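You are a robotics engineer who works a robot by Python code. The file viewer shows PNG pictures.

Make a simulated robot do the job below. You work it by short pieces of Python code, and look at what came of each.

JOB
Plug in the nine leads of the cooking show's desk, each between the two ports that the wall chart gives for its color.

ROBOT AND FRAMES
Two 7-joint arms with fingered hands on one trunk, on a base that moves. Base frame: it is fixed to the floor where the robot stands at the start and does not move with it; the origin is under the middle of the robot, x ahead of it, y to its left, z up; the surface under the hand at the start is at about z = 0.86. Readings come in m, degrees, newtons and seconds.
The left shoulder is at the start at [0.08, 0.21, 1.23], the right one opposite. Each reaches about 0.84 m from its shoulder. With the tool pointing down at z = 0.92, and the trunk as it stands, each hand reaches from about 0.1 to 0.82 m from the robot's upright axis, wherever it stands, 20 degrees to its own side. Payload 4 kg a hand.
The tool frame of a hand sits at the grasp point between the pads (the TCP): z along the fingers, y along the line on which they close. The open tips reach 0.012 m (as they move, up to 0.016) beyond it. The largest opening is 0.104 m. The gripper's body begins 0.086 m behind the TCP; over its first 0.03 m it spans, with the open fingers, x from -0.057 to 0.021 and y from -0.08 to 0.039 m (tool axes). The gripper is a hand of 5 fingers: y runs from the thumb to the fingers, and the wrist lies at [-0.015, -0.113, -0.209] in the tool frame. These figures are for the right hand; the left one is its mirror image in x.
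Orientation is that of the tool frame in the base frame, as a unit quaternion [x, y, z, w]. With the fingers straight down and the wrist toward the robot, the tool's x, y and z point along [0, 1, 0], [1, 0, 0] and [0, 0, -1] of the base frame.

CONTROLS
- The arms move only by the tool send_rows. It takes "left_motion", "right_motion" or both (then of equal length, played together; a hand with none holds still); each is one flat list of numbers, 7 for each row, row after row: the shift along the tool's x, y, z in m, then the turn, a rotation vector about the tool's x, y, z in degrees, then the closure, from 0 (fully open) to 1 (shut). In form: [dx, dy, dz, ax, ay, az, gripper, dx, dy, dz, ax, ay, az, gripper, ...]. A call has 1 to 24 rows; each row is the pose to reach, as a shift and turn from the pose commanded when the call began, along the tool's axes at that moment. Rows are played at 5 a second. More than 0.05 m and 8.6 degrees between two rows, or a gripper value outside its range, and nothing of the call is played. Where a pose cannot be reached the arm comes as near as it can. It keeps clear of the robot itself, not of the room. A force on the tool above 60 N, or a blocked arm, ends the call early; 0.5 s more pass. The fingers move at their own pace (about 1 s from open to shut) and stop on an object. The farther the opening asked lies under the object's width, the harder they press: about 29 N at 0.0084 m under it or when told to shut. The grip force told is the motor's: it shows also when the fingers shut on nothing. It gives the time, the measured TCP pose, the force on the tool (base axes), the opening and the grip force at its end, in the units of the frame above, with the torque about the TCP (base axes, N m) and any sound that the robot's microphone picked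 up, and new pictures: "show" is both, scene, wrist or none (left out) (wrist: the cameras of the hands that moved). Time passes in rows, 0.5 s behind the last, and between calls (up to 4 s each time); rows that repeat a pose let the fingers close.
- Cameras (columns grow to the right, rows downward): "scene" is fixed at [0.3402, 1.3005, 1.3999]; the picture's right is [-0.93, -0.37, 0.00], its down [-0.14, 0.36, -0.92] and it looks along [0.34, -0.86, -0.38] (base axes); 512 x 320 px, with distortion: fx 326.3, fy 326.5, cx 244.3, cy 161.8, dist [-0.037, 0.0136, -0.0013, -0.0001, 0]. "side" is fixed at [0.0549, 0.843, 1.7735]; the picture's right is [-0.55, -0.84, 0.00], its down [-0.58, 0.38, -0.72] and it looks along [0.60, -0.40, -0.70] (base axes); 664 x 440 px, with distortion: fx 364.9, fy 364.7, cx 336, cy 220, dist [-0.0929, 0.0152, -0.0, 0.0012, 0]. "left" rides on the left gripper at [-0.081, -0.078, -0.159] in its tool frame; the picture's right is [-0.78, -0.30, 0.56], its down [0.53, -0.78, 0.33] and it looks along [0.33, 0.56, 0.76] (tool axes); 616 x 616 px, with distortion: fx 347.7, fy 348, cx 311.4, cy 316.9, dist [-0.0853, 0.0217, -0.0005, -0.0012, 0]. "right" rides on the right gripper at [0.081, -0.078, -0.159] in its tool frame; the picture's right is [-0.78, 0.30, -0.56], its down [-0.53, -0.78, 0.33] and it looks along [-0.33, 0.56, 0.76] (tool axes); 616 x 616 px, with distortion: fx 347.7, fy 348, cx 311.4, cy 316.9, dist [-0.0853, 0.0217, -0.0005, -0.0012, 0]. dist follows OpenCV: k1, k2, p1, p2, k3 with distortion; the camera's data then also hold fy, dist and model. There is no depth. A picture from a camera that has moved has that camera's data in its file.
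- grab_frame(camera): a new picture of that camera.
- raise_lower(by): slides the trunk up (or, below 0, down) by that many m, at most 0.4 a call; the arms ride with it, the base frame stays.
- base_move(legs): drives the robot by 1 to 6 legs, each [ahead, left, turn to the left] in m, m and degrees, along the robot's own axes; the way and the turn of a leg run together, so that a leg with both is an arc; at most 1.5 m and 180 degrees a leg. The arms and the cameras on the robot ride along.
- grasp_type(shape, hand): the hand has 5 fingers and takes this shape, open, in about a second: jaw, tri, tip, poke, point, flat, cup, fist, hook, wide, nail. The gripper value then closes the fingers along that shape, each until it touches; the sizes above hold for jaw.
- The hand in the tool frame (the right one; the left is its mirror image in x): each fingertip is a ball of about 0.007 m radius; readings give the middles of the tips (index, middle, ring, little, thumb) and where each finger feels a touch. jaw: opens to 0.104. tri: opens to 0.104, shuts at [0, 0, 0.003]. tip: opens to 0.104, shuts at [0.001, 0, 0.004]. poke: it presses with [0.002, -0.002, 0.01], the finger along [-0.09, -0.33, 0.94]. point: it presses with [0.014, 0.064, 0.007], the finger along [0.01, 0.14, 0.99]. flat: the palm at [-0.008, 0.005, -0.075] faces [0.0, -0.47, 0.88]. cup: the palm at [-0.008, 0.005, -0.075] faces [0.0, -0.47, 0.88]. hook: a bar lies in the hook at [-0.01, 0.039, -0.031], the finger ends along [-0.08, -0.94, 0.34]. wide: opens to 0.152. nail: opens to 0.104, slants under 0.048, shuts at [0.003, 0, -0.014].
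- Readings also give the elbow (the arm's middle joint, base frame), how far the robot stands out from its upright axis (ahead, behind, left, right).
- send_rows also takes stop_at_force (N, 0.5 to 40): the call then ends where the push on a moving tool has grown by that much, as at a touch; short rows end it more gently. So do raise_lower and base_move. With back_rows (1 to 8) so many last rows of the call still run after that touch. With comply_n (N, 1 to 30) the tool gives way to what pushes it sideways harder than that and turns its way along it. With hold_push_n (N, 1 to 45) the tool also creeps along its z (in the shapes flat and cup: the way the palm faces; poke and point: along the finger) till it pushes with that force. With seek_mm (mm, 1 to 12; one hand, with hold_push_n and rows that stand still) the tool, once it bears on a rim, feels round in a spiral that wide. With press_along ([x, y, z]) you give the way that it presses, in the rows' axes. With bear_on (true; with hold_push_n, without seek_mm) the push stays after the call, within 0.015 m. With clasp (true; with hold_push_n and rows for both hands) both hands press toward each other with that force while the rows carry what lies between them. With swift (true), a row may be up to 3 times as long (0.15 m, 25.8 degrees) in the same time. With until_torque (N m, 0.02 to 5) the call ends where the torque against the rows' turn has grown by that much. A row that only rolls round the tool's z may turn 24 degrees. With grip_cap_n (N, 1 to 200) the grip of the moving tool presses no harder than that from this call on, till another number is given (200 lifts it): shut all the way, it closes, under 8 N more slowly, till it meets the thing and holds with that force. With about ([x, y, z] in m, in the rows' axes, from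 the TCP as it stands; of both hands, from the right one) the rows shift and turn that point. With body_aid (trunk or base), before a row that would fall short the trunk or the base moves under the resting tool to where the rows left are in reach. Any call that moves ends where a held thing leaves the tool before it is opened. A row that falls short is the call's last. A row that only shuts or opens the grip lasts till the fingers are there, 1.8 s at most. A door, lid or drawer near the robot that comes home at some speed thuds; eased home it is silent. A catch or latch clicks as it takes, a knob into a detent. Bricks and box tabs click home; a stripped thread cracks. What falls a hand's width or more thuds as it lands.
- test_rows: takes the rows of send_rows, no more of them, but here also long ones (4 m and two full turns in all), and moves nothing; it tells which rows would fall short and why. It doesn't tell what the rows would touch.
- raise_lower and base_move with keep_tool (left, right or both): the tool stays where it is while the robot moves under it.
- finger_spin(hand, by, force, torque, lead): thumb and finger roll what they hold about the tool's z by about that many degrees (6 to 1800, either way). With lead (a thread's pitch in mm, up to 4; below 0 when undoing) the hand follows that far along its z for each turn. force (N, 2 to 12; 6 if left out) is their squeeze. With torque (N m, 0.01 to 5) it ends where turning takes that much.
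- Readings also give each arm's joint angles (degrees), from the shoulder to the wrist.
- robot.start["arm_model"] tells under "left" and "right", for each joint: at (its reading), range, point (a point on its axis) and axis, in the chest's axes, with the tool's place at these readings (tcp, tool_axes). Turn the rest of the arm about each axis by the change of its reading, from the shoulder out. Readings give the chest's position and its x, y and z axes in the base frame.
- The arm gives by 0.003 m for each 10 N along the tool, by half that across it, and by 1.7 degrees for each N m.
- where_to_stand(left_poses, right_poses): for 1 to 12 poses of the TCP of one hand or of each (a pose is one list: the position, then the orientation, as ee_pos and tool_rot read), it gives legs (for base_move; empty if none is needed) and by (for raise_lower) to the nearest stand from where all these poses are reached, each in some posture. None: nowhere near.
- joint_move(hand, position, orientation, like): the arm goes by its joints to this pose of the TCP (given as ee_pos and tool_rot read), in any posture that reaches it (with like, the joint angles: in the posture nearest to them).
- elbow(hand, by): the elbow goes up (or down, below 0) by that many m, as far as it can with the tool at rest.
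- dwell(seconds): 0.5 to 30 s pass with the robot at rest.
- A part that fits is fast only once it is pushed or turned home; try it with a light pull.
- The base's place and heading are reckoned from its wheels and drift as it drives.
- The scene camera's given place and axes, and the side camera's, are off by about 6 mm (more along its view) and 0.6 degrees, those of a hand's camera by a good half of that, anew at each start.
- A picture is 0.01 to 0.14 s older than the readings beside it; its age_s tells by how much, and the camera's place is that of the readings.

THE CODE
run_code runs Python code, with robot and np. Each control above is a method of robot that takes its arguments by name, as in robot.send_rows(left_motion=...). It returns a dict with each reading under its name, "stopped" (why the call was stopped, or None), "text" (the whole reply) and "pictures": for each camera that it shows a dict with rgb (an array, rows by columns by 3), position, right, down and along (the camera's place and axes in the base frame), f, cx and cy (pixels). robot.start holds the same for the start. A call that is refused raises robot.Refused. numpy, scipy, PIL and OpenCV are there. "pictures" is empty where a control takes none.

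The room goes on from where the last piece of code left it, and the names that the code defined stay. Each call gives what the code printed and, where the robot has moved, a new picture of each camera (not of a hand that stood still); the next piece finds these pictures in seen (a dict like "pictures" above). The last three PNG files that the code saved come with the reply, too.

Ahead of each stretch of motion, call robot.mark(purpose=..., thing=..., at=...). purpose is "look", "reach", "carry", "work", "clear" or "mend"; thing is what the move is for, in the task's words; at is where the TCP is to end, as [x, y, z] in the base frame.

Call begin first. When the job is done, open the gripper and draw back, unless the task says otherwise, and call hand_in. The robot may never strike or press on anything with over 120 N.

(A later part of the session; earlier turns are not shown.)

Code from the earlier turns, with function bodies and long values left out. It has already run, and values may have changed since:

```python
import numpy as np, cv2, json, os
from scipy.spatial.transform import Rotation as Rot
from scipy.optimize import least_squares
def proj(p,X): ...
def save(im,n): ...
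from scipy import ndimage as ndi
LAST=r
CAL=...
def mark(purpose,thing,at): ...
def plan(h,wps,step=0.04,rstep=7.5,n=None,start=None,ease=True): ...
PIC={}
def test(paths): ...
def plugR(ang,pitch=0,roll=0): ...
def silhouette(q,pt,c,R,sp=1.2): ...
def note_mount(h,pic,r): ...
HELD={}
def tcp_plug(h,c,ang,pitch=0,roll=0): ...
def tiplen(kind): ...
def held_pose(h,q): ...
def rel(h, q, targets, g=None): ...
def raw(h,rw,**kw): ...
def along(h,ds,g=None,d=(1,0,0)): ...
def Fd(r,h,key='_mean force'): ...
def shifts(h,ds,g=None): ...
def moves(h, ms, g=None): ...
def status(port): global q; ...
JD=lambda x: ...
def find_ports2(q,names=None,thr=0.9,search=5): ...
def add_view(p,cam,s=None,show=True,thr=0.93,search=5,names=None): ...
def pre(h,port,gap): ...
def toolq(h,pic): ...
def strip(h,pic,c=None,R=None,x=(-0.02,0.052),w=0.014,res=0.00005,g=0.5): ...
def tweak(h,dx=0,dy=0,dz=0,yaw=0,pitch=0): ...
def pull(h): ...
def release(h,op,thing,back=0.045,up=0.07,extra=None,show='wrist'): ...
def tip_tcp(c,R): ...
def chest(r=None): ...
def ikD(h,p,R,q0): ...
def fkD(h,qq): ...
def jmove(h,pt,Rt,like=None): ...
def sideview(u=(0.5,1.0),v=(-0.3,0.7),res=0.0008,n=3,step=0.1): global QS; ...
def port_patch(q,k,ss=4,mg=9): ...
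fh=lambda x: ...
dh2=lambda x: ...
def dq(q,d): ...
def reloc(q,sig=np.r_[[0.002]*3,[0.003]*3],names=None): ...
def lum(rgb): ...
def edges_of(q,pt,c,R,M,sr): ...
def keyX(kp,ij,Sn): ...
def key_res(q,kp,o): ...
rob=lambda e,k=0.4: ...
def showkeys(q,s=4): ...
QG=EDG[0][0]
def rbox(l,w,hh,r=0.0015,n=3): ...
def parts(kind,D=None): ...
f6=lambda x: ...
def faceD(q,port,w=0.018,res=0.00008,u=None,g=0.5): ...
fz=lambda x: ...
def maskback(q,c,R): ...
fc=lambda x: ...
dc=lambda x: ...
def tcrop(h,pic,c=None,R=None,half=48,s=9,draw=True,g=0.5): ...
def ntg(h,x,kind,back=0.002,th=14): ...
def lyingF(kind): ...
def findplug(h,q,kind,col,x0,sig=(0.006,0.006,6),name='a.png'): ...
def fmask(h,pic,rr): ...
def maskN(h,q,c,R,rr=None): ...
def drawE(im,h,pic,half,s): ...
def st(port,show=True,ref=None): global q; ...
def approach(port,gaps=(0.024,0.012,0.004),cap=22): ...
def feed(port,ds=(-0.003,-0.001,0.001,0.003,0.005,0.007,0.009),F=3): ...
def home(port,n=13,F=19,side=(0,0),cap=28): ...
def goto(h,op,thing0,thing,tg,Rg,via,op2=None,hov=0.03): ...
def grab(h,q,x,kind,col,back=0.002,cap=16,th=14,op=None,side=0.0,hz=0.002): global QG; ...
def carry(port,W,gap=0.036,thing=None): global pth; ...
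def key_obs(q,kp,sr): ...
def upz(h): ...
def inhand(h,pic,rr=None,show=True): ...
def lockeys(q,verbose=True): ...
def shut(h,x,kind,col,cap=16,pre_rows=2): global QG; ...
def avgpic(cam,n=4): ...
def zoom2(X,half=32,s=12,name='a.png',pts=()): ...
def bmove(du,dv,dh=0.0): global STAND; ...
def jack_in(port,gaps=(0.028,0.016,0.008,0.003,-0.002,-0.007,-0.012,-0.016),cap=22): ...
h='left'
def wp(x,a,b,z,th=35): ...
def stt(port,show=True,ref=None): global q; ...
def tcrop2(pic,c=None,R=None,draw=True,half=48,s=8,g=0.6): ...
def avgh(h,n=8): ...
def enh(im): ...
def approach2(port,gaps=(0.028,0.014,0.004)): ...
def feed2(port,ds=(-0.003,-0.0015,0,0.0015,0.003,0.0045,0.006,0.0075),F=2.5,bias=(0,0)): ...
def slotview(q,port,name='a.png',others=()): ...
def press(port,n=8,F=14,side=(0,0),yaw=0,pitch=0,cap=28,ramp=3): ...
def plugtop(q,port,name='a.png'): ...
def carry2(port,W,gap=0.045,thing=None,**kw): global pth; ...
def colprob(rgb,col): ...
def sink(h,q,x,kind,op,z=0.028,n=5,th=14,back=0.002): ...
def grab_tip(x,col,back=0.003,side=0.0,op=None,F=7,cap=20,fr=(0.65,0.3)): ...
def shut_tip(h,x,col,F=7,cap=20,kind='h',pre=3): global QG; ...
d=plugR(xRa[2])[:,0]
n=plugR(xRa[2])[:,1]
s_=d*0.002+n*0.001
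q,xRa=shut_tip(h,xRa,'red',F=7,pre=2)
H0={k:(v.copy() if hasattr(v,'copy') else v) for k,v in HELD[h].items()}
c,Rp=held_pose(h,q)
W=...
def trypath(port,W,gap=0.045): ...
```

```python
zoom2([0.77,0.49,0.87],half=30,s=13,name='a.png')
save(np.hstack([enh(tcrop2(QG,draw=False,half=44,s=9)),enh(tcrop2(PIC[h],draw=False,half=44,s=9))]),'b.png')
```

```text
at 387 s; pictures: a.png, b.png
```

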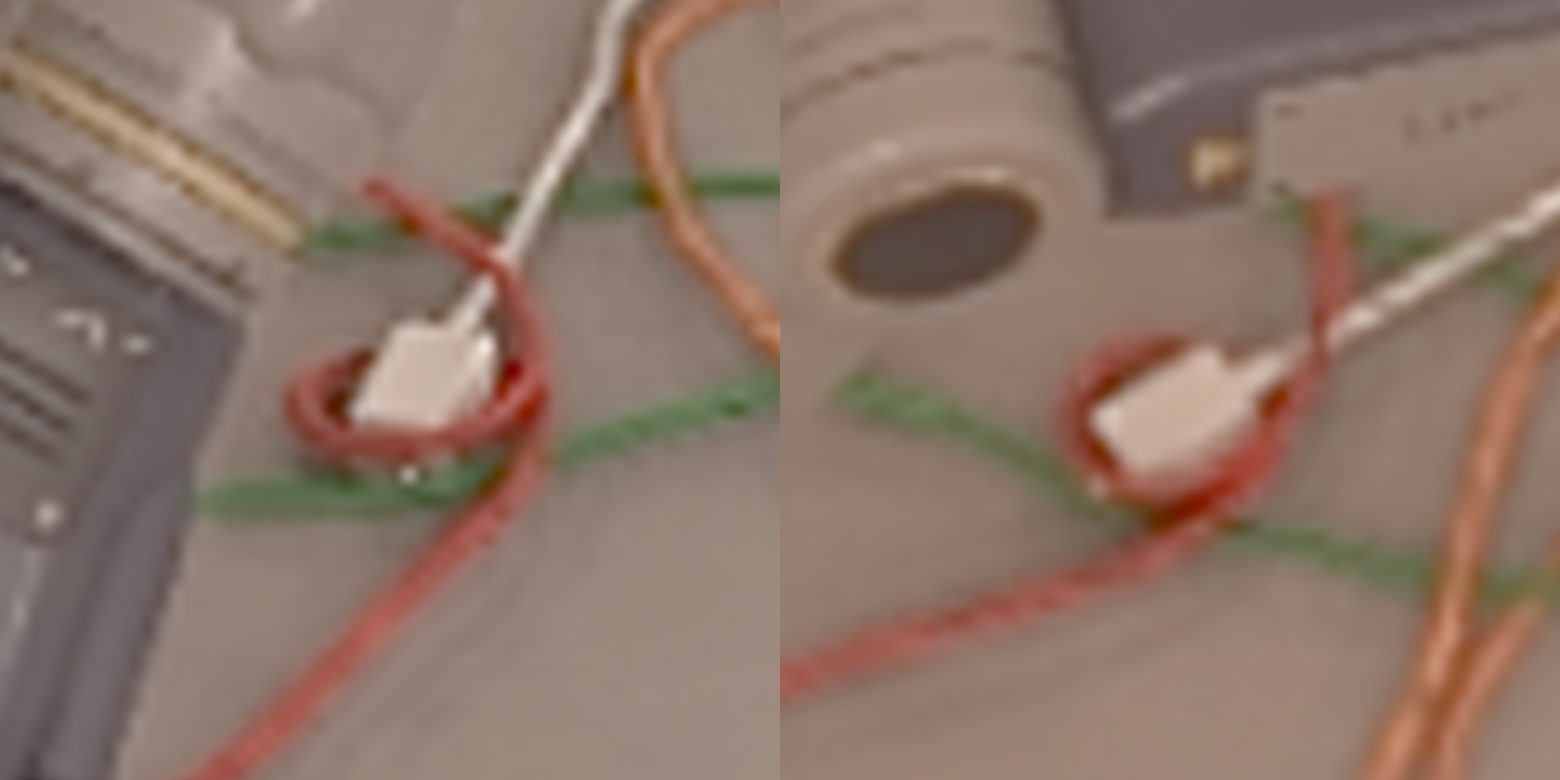

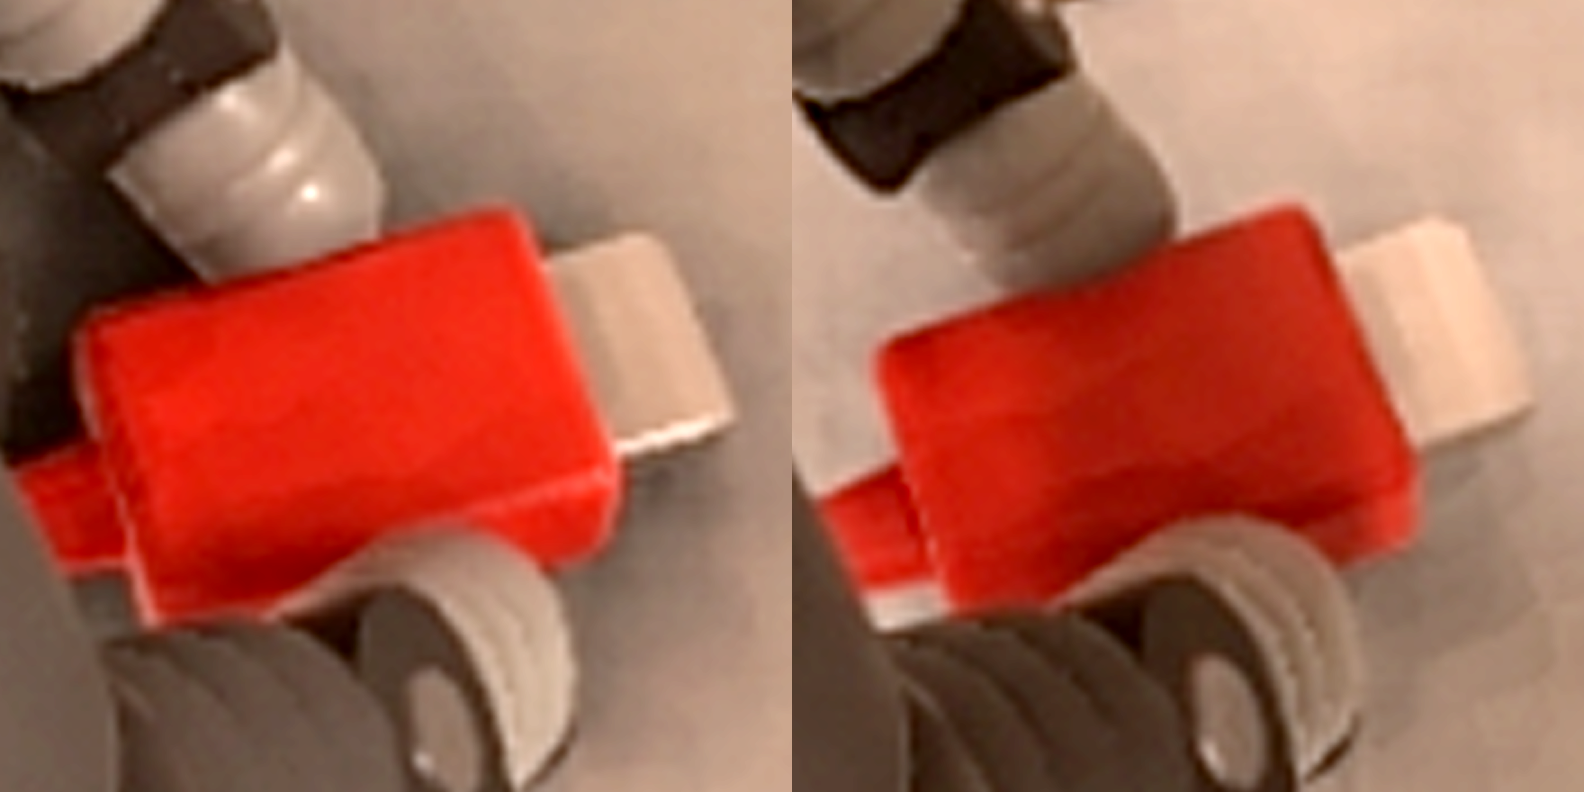

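```python
def edge_off(qt,M,S,N,c,R,sr=4,signed=True):
    uv=proj(qt,S@R.T+c); ts=np.arange(-sr-2,sr+2.01,0.2); pp=uv[:,None,:]+ts[None,:,None]*N[:,None,:]
    val=ndi.map_coordinates(M,[pp[...,1],pp[...,0]],order=3,mode='nearest')
    gr=-ndi.gaussian_filter1d(val,3,axis=1,order=1)
    if not signed: gr=np.abs(gr)
    gr[:,:10]=0; gr[:,-10:]=0; j=gr.argmax(1); ar=np.arange(len(j)); jj=np.clip(j,1,len(ts)-2)
    a_,b_,c_=gr[ar,jj-1],gr[ar,jj],gr[ar,jj+1]; tt=ts[jj]+0.2*0.5*(a_-c_)/np.minimum(a_-2*b_+c_,-1e-9)
    return uv,tt,gr.max(1),(j>10)&(j<len(ts)-11)
def track(ref,cur,H0,piv=(-0.001,0,0.003),sig=(0.0007,0.0007,0.0004,4,8,3),show=True):
    c0,R0=H0['c'],H0['R']; qa,qb=toolq(h,ref),toolq(h,cur); piv=np.array(piv); sig=np.array(sig)
    def F(x): R=R0@plugR(x[3],x[4],x[5]); return c0+R0@(piv+x[:3])-R@piv,R
    mk=cv2.dilate(fmask(h,ref,LAST),np.ones((5,5),np.uint8)); t=np.array(LAST[h+'_fingertips'])[0]
    uv=proj(qa,t); cv2.circle(mk,tuple(uv.round().astype(int)),15,1,-1)
    Ma,Mb=colprob(ref['rgb'],H0['col']),colprob(cur['rgb'],H0['col'])
    S,N=silhouette(qa,parts('r')[0],c0,R0); uv,ta,sa,oka=edge_off(qa,Ma,S,N,c0,R0,3)
    oka&=(sa>0.4*np.percentile(sa,75))&(ndi.map_coordinates(mk.astype(float),[uv[:,1],uv[:,0]],order=1)<0.3)
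    x=np.zeros(6)
    for sr in (4,3,2.5):
        c,R=F(x); uv,tb,sb,okb=edge_off(qb,Mb,S,N,c,R,sr); ok=oka&okb&(sb>0.4*np.percentile(sb,75)); E=uv+(tb-ta)[:,None]*N
        def res(x):
            c,R=F(x); e=((proj(qb,S@R.T+c)-E)*N).sum(1)[ok]; return np.r_[np.sign(e)*np.sqrt(np.log1p((e/0.3)**2))*0.6,x/sig]
        sol=least_squares(res,x,x_scale=sig); x=sol.x
    sd=np.sqrt(np.diag(np.linalg.inv(sol.jac.T@sol.jac))); c,R=F(x); tip=R0.T@(c+R[:,0]*tiplen('h')-c0-R0[:,0]*tiplen('h'))
    print('track d mm',(x[:3]*1e3).round(2),'ypr',x[3:].round(1),'sd',(sd[:3]*1e3).round(2),sd[3:].round(1),'tip',(tip*1e3).round(2),'n',ok.sum())
    return c,R
c,R=track(QG,PIC[h],H0)
save(np.hstack([tcrop2(QG,H0['c'],H0['R'],half=44,s=9),tcrop2(PIC[h],c,R,half=44,s=9)]),'b.png')
```

```text
track d mm [ 0.09 -0.58  0.17] ypr [2.4 2.3 0.5] sd [0.13 0.2  0.35] [0.5 1.3 2.3] tip [0.17 0.5  1.15] n 68
at 387 s; pictures: b.png
```

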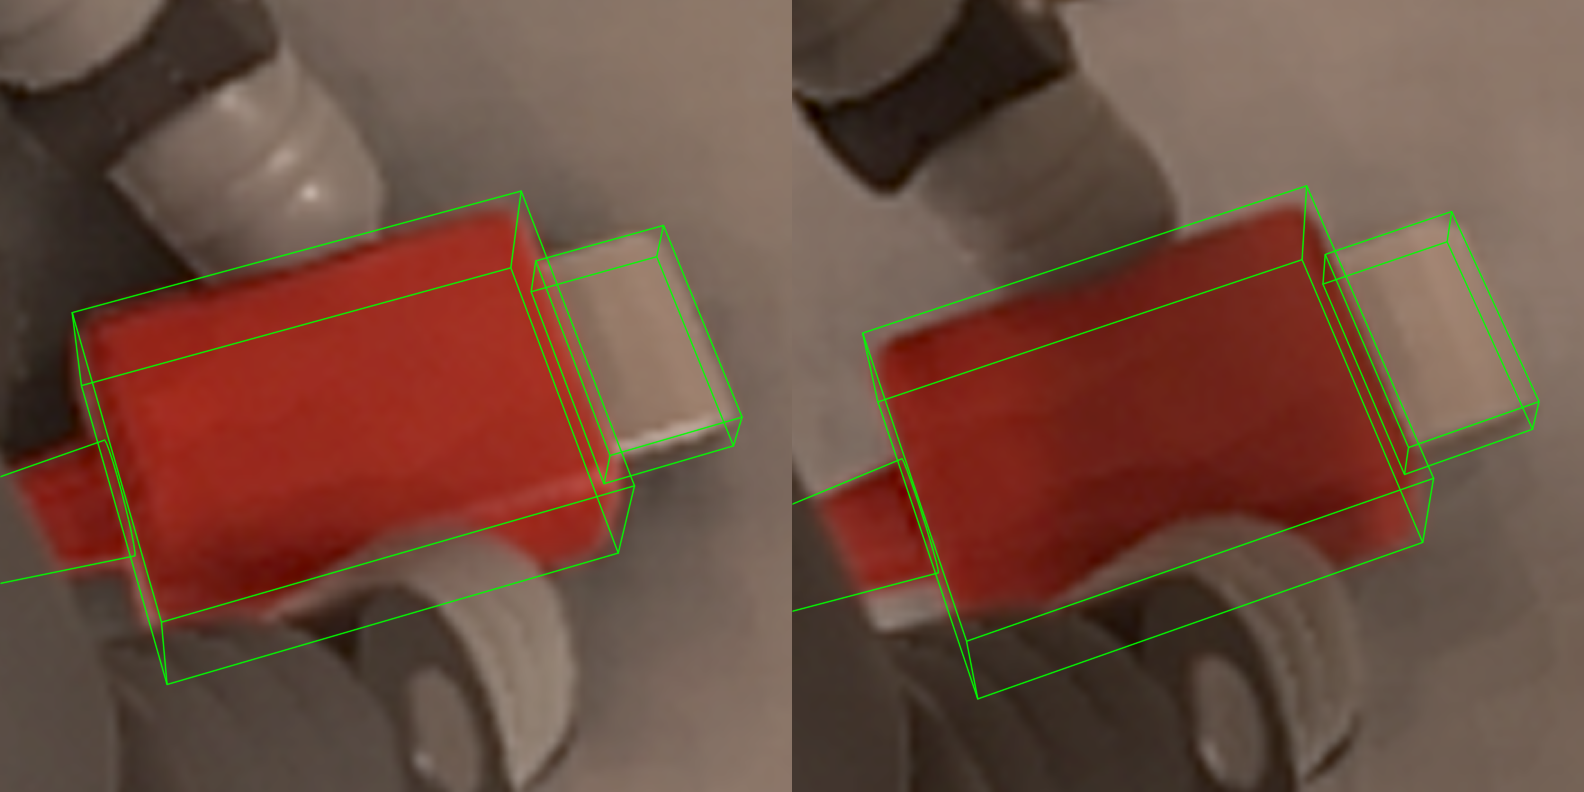

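```python
HELD[h]['c'],HELD[h]['R']=c,R
def approach2(port,gaps=(0.03,0.015,0.004),pitch=0,yaw=0):
    L=tiplen('h'); ax=plugR(yaw,pitch)[:,0]
    T=[tcp_plug(h,pre(h,port,gp)+[L,0,0]-ax*L,yaw,pitch) for gp in gaps]
    mark('work','%s lead, plug into %s'%(HELD[h]['col'],port),tcp_plug(h,pre(h,port,-0.009),0)[0])
    r=raw(h,rel(h,q,T)); note_mount(h,PIC[h],r); print(r.get(h+'_touch')); avgh(h,5); stt(port,ref=QG)
    c,R=track(QG,PIC[h],H0); save(np.hstack([tcrop2(QG,H0['c'],H0['R'],half=44,s=9),tcrop2(PIC[h],c,R,half=44,s=9)]),'a.png'); print('camera u',q['position'][0]); return c,R
c,R=approach2('CART',pitch=1.5,yaw=0.5)
zoom2([0.79,0.5,0.87],half=30,s=13,name='b.png')
```

```text
left t 388.2 pos [0.7352, 0.8757, 0.8899] F [1.0, -0.3, -0.8] M [-0.01, -0.04, 0.01] open 0.0163 grip 8.7 q [15.2, 48.5, 50.7, 59.6, -30.4, -45.5, 42.2] elb [0.5504, 0.448, 1.016]
  stopped: None {'left_touch': [[-0.0005, 0.0078, 0.004], None, None, None, [-0.0011, -0.0127, 0.0031]], "left joints allow a turn about the tool's z of": [110.0, -70.0]}
   D [0.9348 0.6606 0.8899] F desk [ 0.9 -0.5 -0.8]
[[-0.0005, 0.0078, 0.004], None, None, None, [-0.0011, -0.0127, 0.0031]]
left 2 CART(2.1,-0.5|0.95) STOVE(2.4,0.1|0.97)
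   view shift mm [-0.8  0.5 -0.9] deg [-0.02 -0.05 -0.03]
  depth,v,z [-3.9  0.3 -0.4] ypr [ 0.6 -1.6  0.3] F,M (array([ 0.89, -0.55, -0.8 ]), array([-0.02 , -0.036,  0.01 ])) heard None tips [-0.001, 0.0127, 0.0037] [-0.0018, -0.0183, 0.0032]
track d mm [ 0.67 -0.73  0.1 ] ypr [6.1 5.3 0.6] sd [0.13 0.2  0.36] [0.6 1.4 2.4] tip [0.7  1.94 2.41] n 64
camera u 0.9087899508219386
at 390 s; pictures: scene, left, side, a.png, b.png
```

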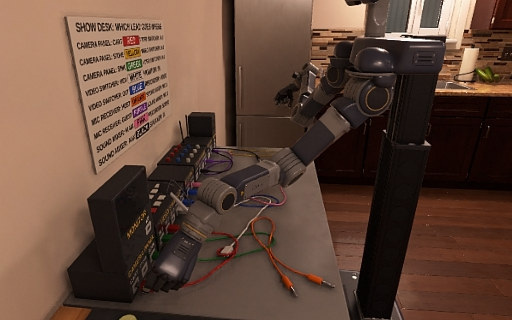

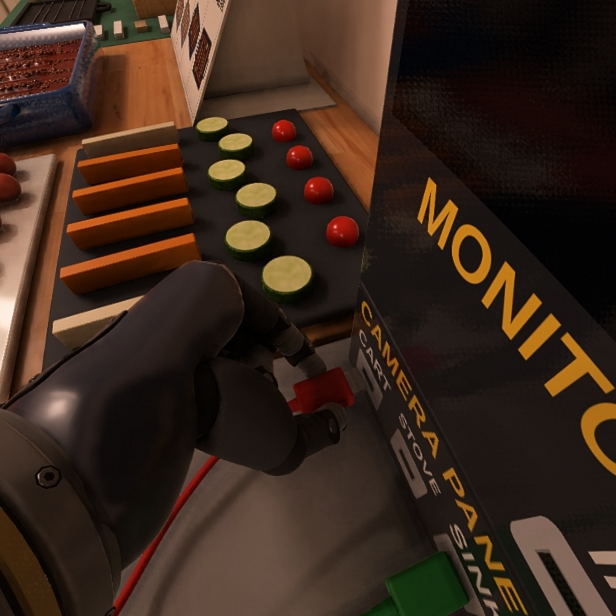

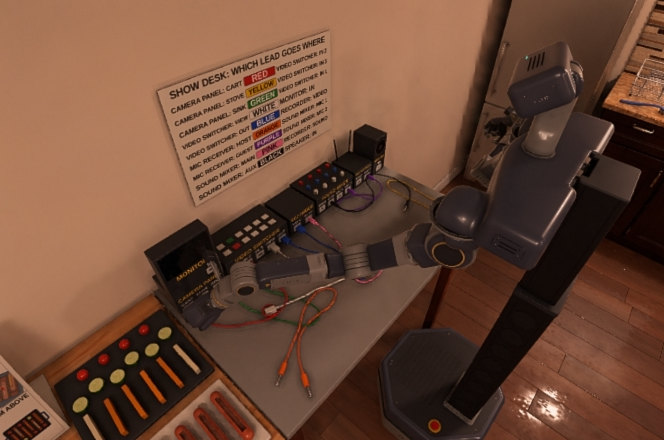

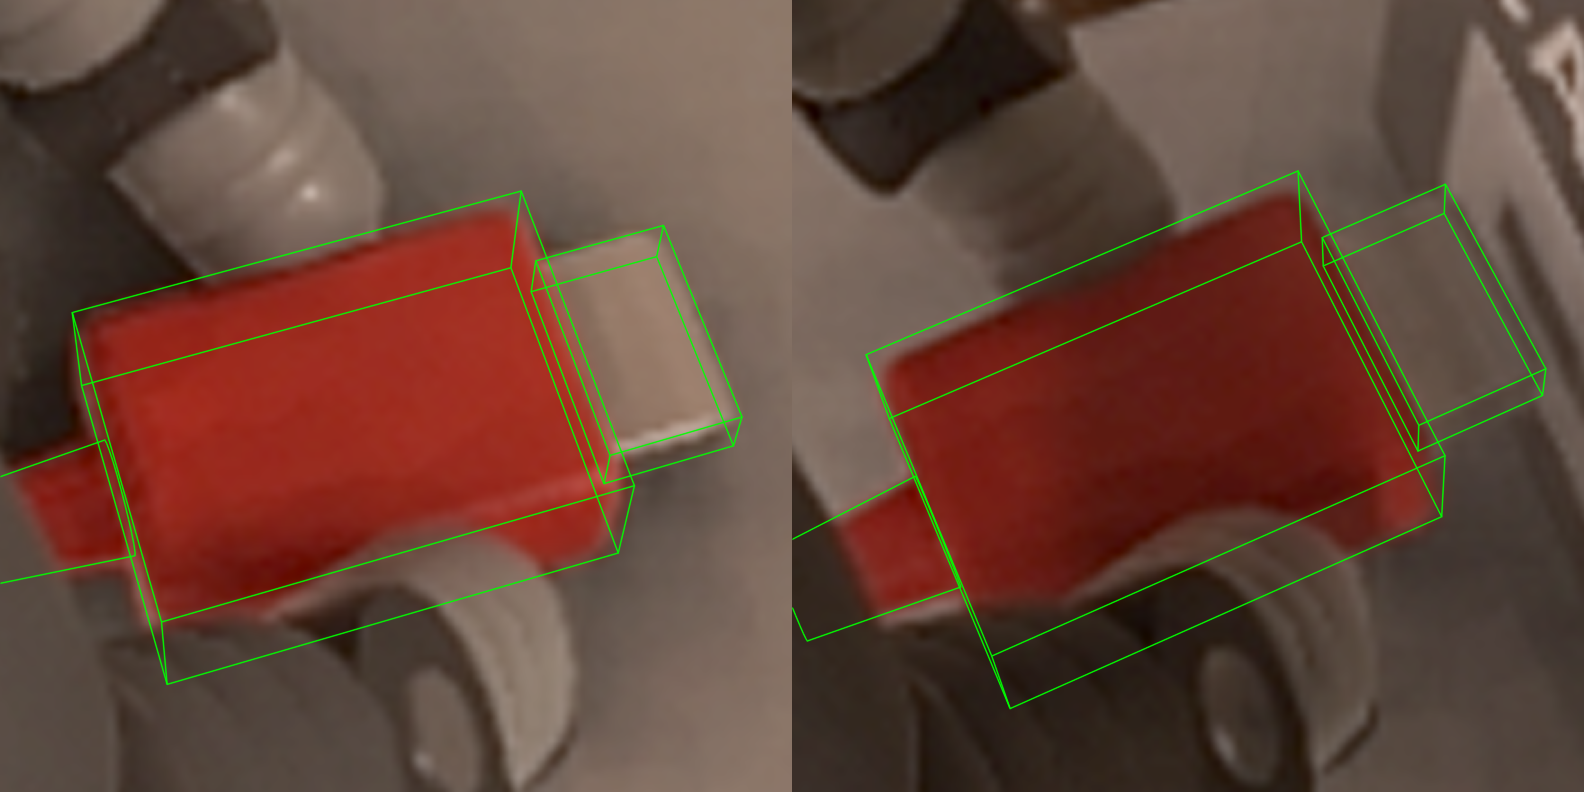

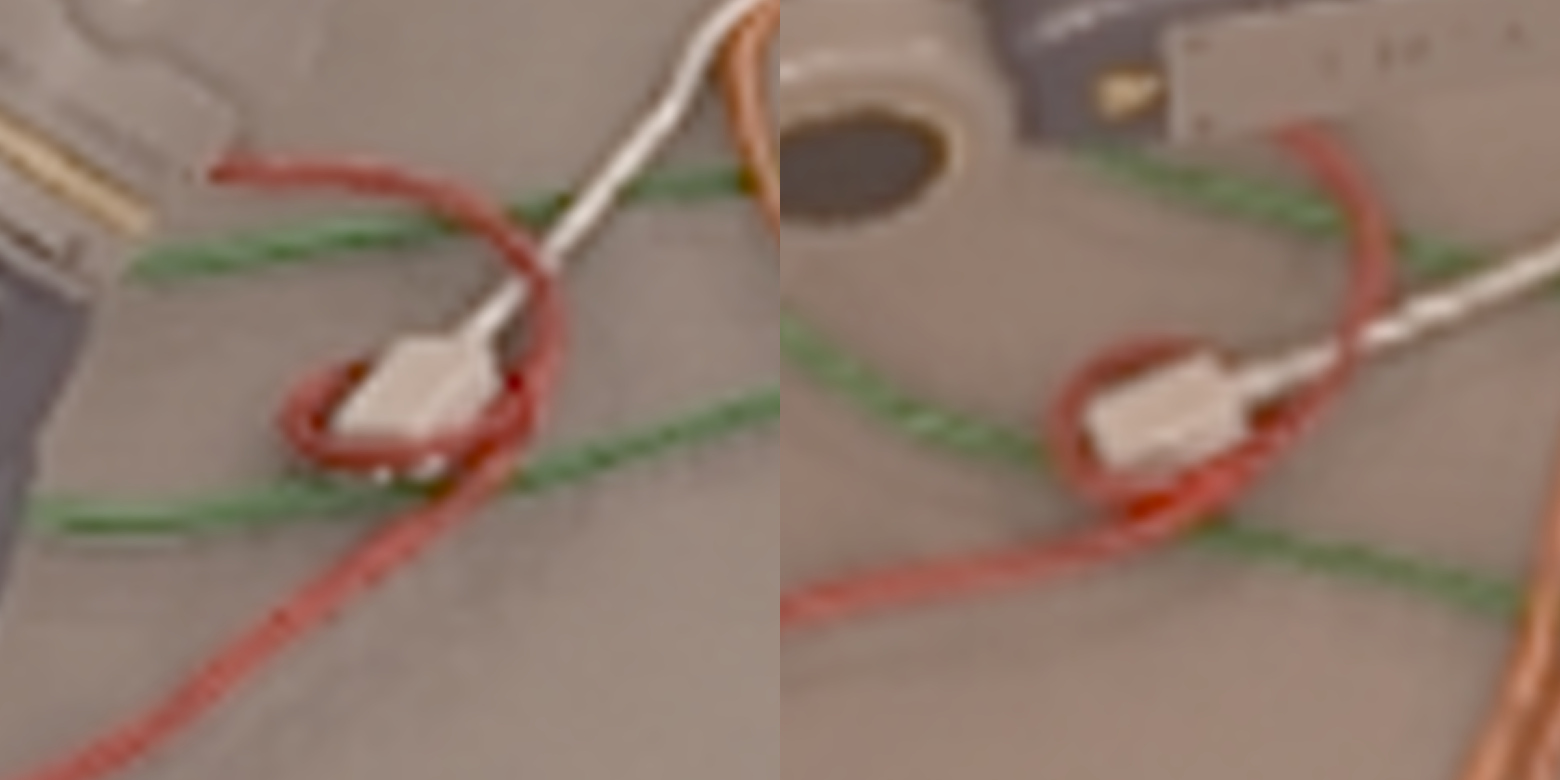

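```python
HELD[h]['c'],HELD[h]['R']=c,R
c,R=approach2('CART',gaps=(0.0035,0.0025),pitch=1.0,yaw=0.5)
HELD[h]['c'],HELD[h]['R']=c,R
cc,Rp=held_pose(h,q); print('tip err',((cc+Rp[:,0]*tiplen('h')-CAL['port']['CART'])*1e3).round(1),Rot.from_matrix(Rp).as_euler('ZYX',degrees=True).round(1))
save(enh(tcrop2(PIC[h],draw=False,half=56,s=8)),'b.png'); slotview(q,'CART','c.png',others=('STOVE',))
```

```text
left t 391.4 pos [0.7362, 0.8762, 0.8898] F [0.3, -1.0, 0.1] M [0.01, -0.02, -0.02] open 0.0164 grip 8.3 q [17.7, 50.6, 49.2, 57.0, -29.4, -48.8, 36.9] elb [0.5513, 0.461, 1.0224]
  stopped: None {'left_touch': [[-0.0013, 0.0077, 0.0038], None, None, None, [-0.0007, -0.0126, 0.003]], "left joints allow a turn about the tool's z of": [100.0, -60.0]}
   D [0.9359 0.6608 0.8898] F desk [ 0.  -1.   0.1]
[[-0.0013, 0.0077, 0.0038], None, None, None, [-0.0007, -0.0126, 0.003]]
left 2 STOVE(3.2,-1.4|0.97)
   view shift mm [-1.6  0.1 -0.3] deg [-0.02 -0.04  0.02]
  depth,v,z [-1.7 -0.3 -1.8] ypr [ 0.2 -1.2 -0.3] F,M (array([ 0.03, -1.04,  0.1 ]), array([ 0.004, -0.022, -0.02 ])) heard None tips [-0.001, 0.0127, 0.0037] [-0.0012, -0.0182, 0.0029]
track d mm [-0.03 -0.75  0.05] ypr [3.7 6.5 0.8] sd [0.12 0.2  0.36] [0.6 1.4 2.5] tip [0.1  0.88 2.88] n 67
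camera u 0.916576470602165
tip err [-2.3 -1.2 -0.7] [-2.2 -2.4 -0.3]
at 392 s; pictures: scene, left, side, a.png, b.png, c.png
```

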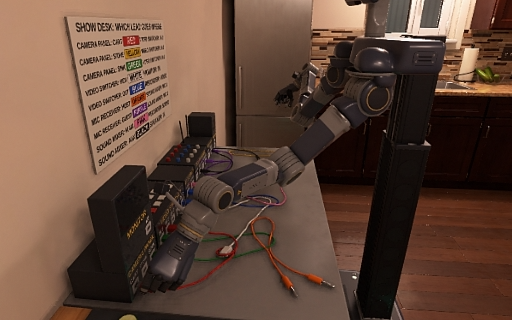

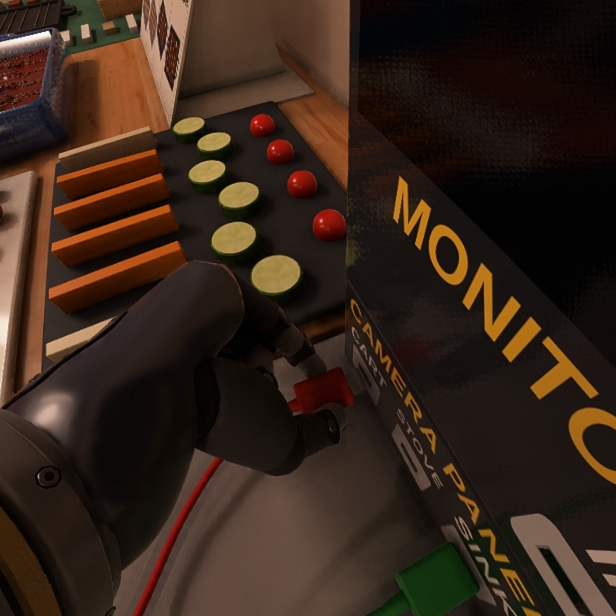

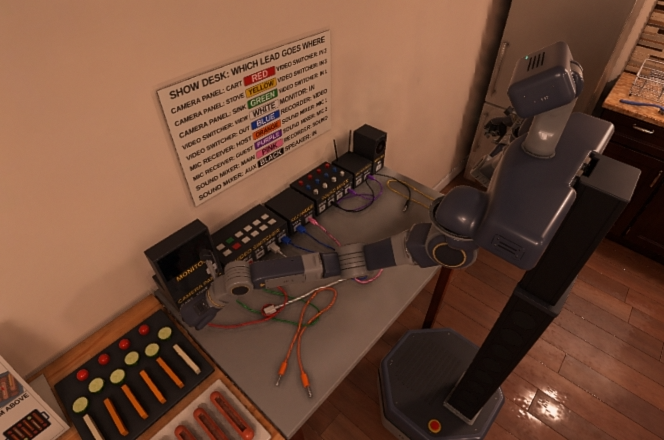

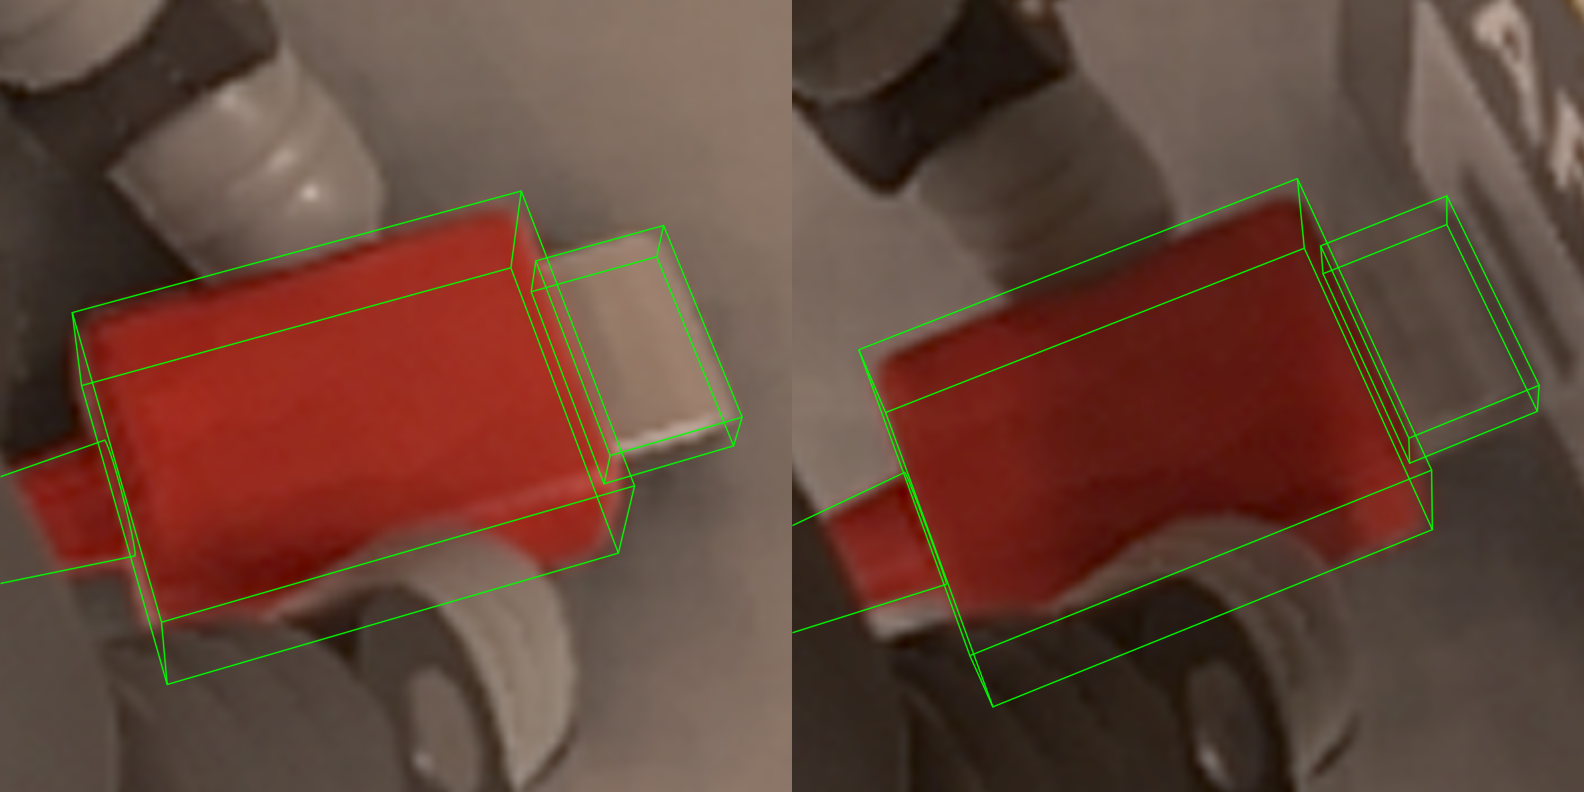

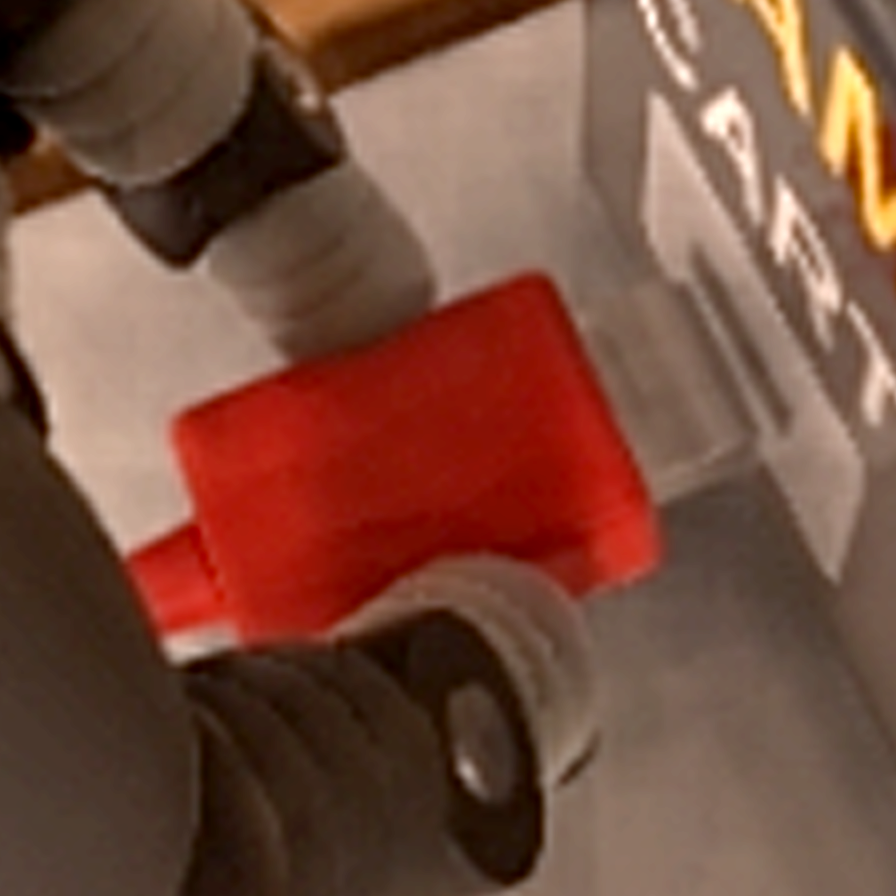

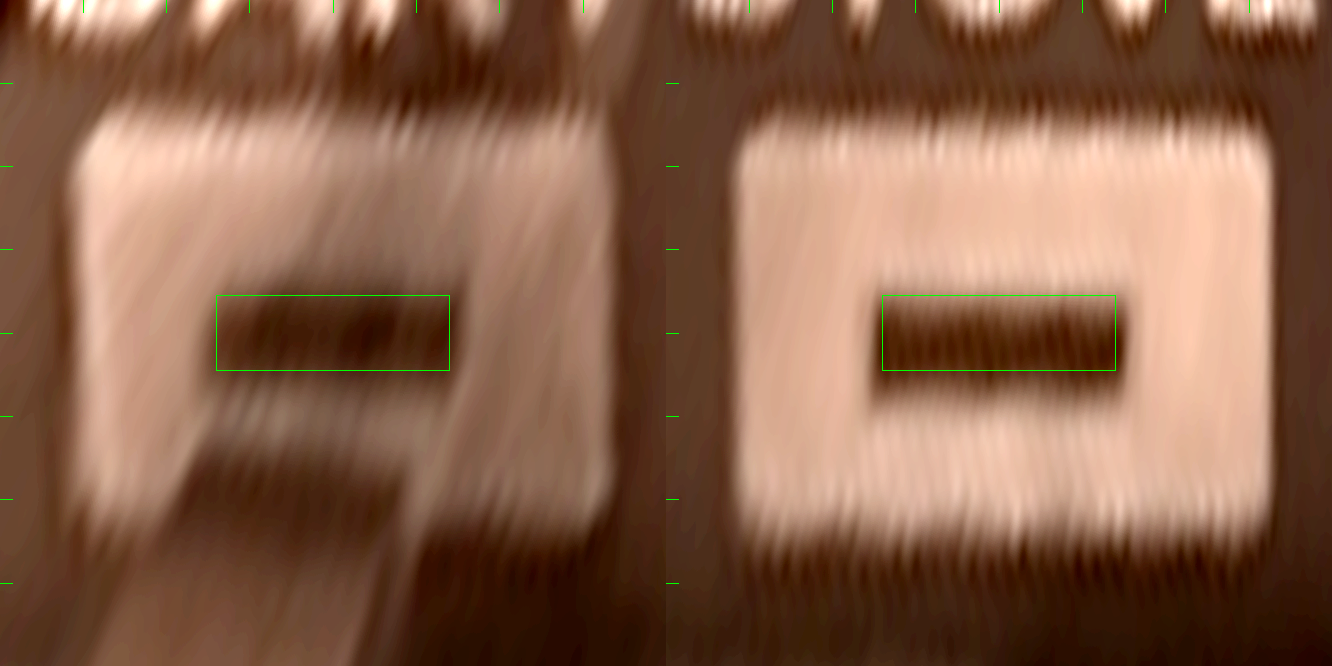

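```python
r=raw(h,shifts(h,[[0.0003,0.0011,0.0009],[0.0013,0.0011,0.0009],[0.0026,0.0011,0.0009],[0.004,0.0011,0.0009],[0.0055,0.0011,0.0009],[0.007,0.0011,0.0009],[0.0085,0.0011,0.0009]]),stop_at_force=2.5)
avgh(h,4); stt('CART',ref=QG); c,R=track(QG,PIC[h],H0)
save(np.hstack([enh(tcrop2(PIC[h],draw=False,half=48,s=8)),plugtop(q,'CART',None)[:768]]),'b.png'); slotview(q,'CART','c.png',others=('STOVE',))
```

```text
left t 398.3 pos [0.7411, 0.8792, 0.8893] F [-1.4, -0.9, -0.5] M [-0.02, -0.01, 0.0] open 0.0154 grip 14.5 q [18.3, 51.5, 48.9, 55.3, -30.2, -48.2, 37.7] elb [0.5501, 0.4634, 1.0278]
  stopped: stopped in row 7 (left hand): the force on the tool changed by as much as was asked; the commanded pose now lies on the row's line, as far along as the tool got {'left_touch': [[-0.0013, 0.0092, 0.0035], None, None, None, [0.0003, -0.0123, 0.0037]], "left joints allow a turn about the tool's z of": [100.0, -60.0], 'stopped in row 7 (left hand)': "the force on the tool changed by as much as was asked; the commanded pose now lies on the row's line, as far along as the tool got"}
   D [0.9414 0.6624 0.8893] F desk [-1.6 -0.5 -0.5]
left 2 STOVE(3.3,-1.4|0.96)
   view shift mm [-1.6  0.1 -0.3] deg [-0.02 -0.04  0.02]
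  depth,v,z [ 2.1  1.9 -0.4] ypr [-2.1 -2.3 -0.4] F,M (array([-1.59, -0.51, -0.5 ]), array([-0.022, -0.004,  0.   ])) heard None tips [-0.001, 0.0127, 0.0037] [0.0, -0.0169, 0.0027]
track d mm [-0.68 -0.52 -0.01] ypr [1.1 4.2 0.8] sd [0.12 0.2  0.35] [0.6 1.4 2.4] tip [-0.53 -0.02  1.81] n 70
at 399 s; pictures: scene, left, side, a.png, b.png, c.png
```

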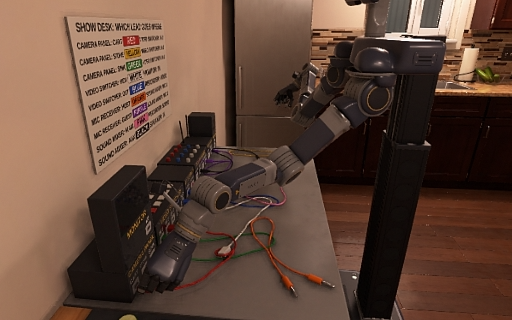

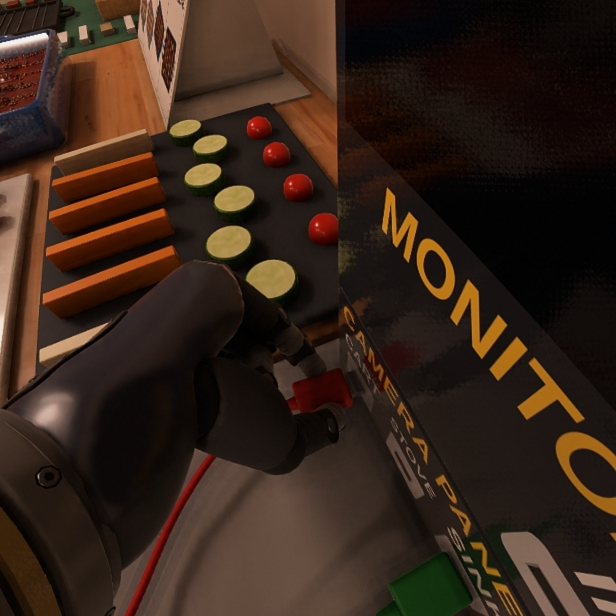

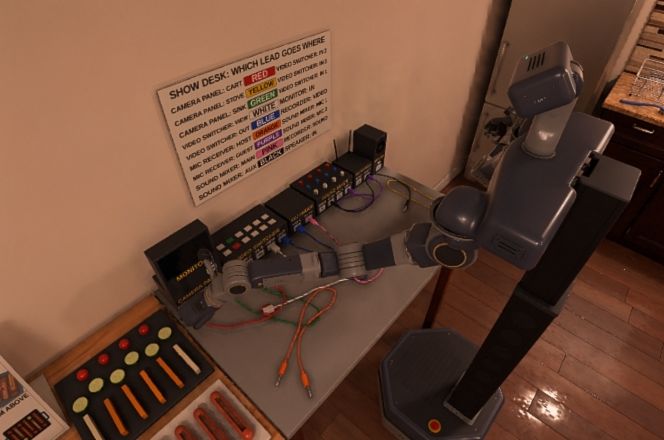

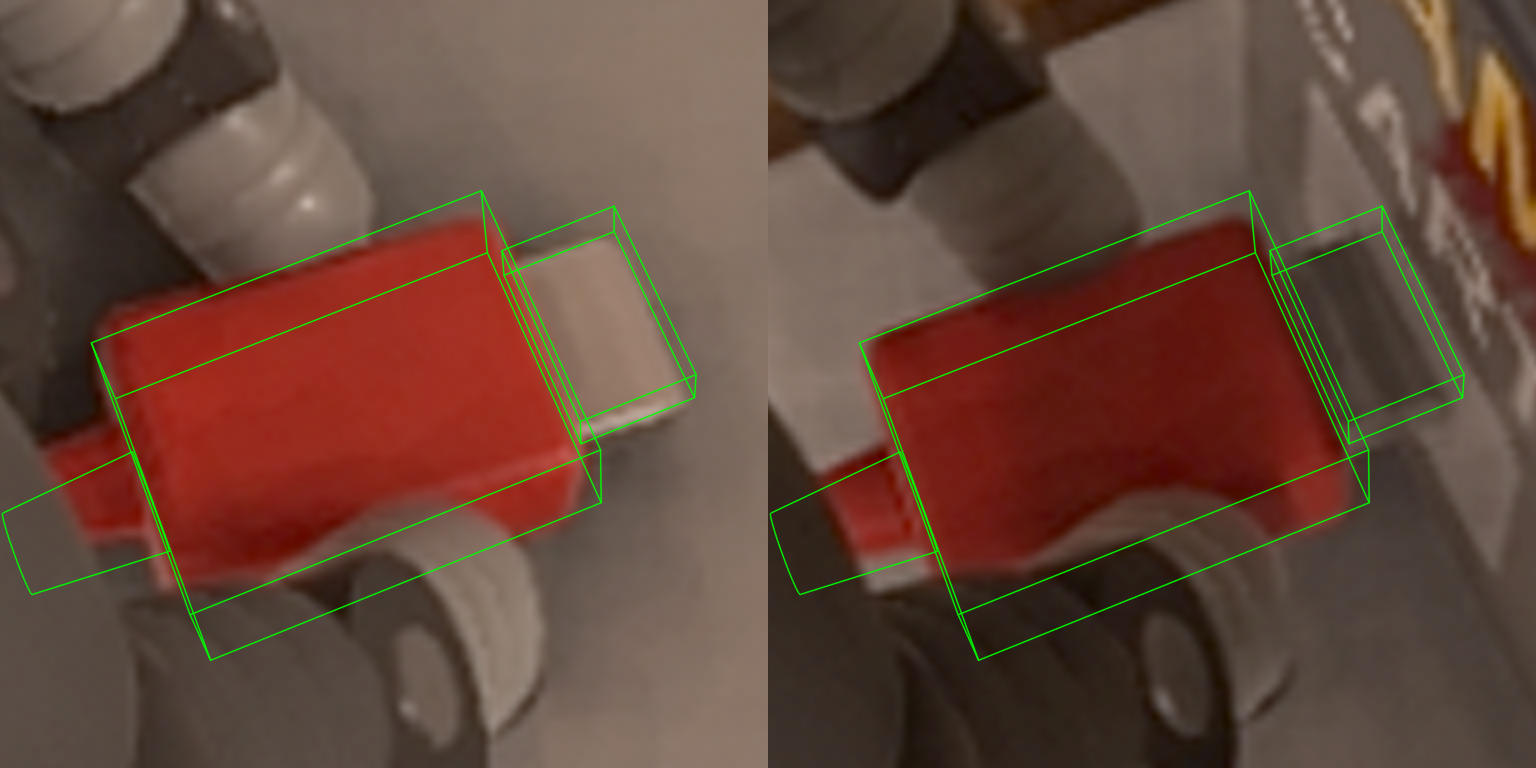

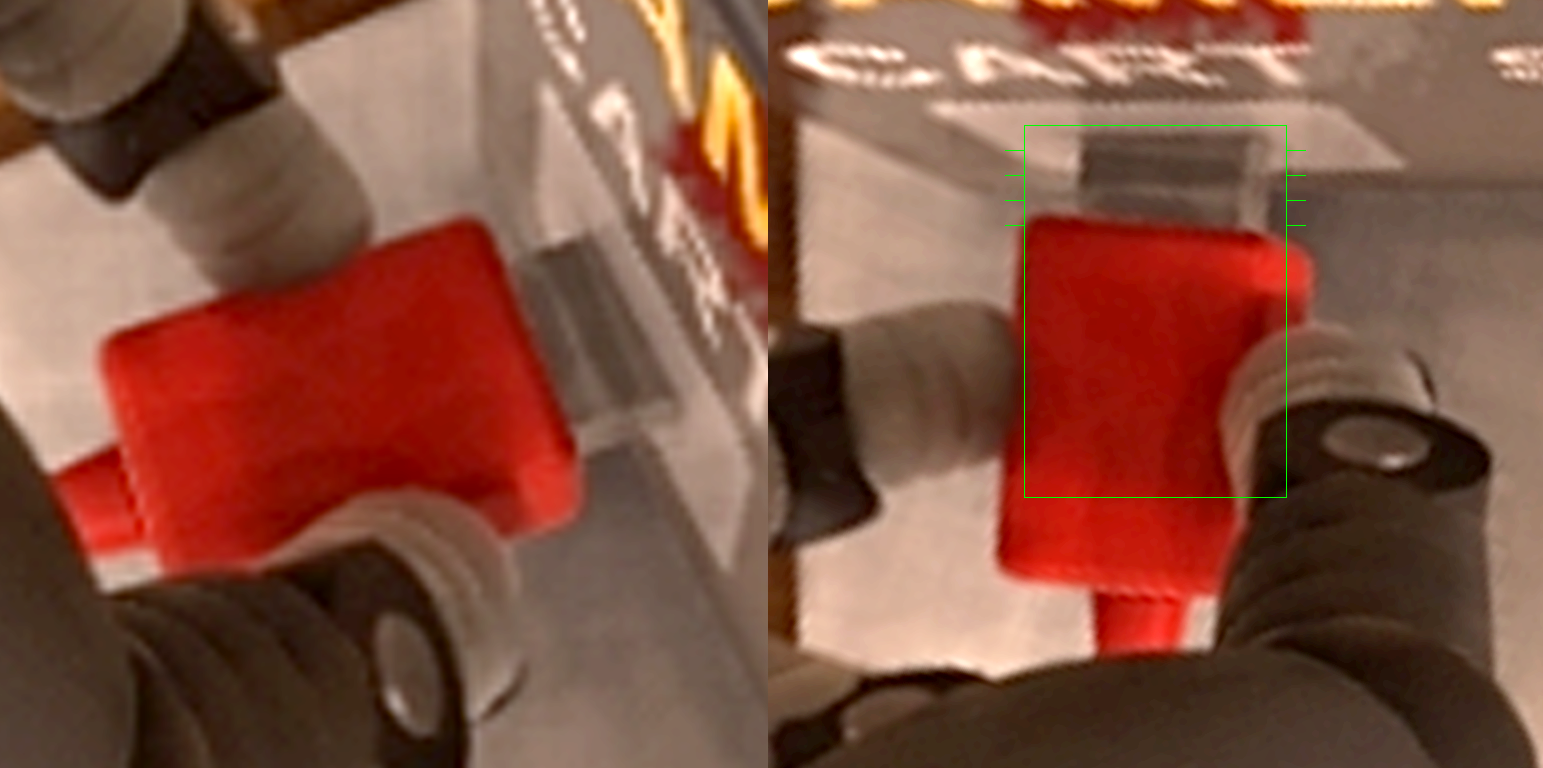

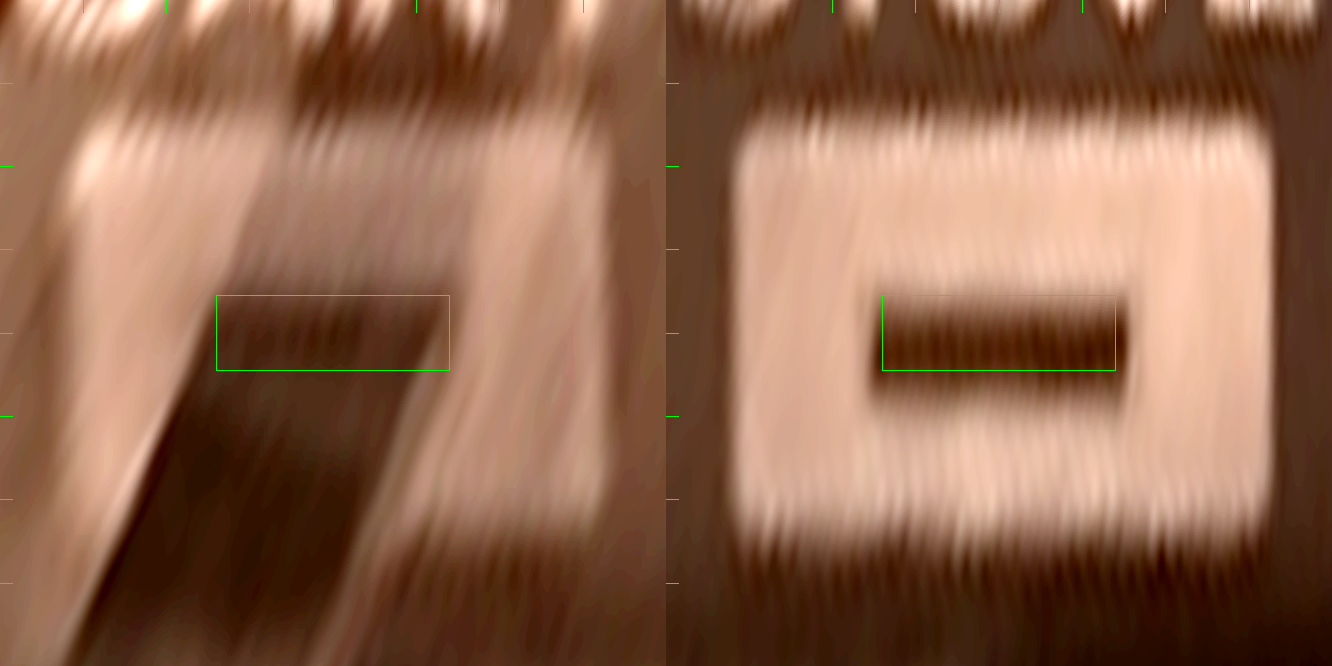

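```python
r=press('CART',n=12,F=18,side=(-0.0035,-0.0003),yaw=5.0,pitch=1.0,ramp=4); plugtop(q,'CART','b.png'); print(q['position'])
```

```text
left t 401.2 pos [0.7505, 0.8801, 0.8916] F [-13.7, -7.2, 2.6] M [-0.11, 0.04, 0.12] open 0.0135 grip 28.2 q [16.9, 52.8, 48.5, 52.1, -38.9, -46.2, 49.5] elb [0.5578, 0.4633, 1.033]
  stopped: None {'left_mean force': [-14.34, -5.73, 1.77], 'left_touch': [[-0.0004, 0.0094, 0.0033], None, None, None, [0.0022, -0.0121, 0.0015]], 'right_mean force': [0.04, -0.21, -0.11], "left joints allow a turn about the tool's z of": [100.0, -50.0], 'heard': 'snap'}
   D [0.9507 0.6609 0.8916] F desk [-15.1  -3.4   2.6]
left 2 STOVE(4.2,0.3|0.94)
   view shift mm [-1.8  0.8 -0.1] deg [ 0.01 -0.04  0.02]
  depth,v,z [12.8  0.6 -0.6] ypr [ 3.1 -3.  -0.2] F,M (array([-15.34,  -1.82,   1.77]), array([-0.096,  0.067,  0.12 ])) heard snap tips [-0.0009, 0.0127, 0.0046] [0.0029, -0.0172, 0.0011]
[0.9363 0.5881 1.07  ]
at 401 s; pictures: scene, left, side, a.png, b.png
```

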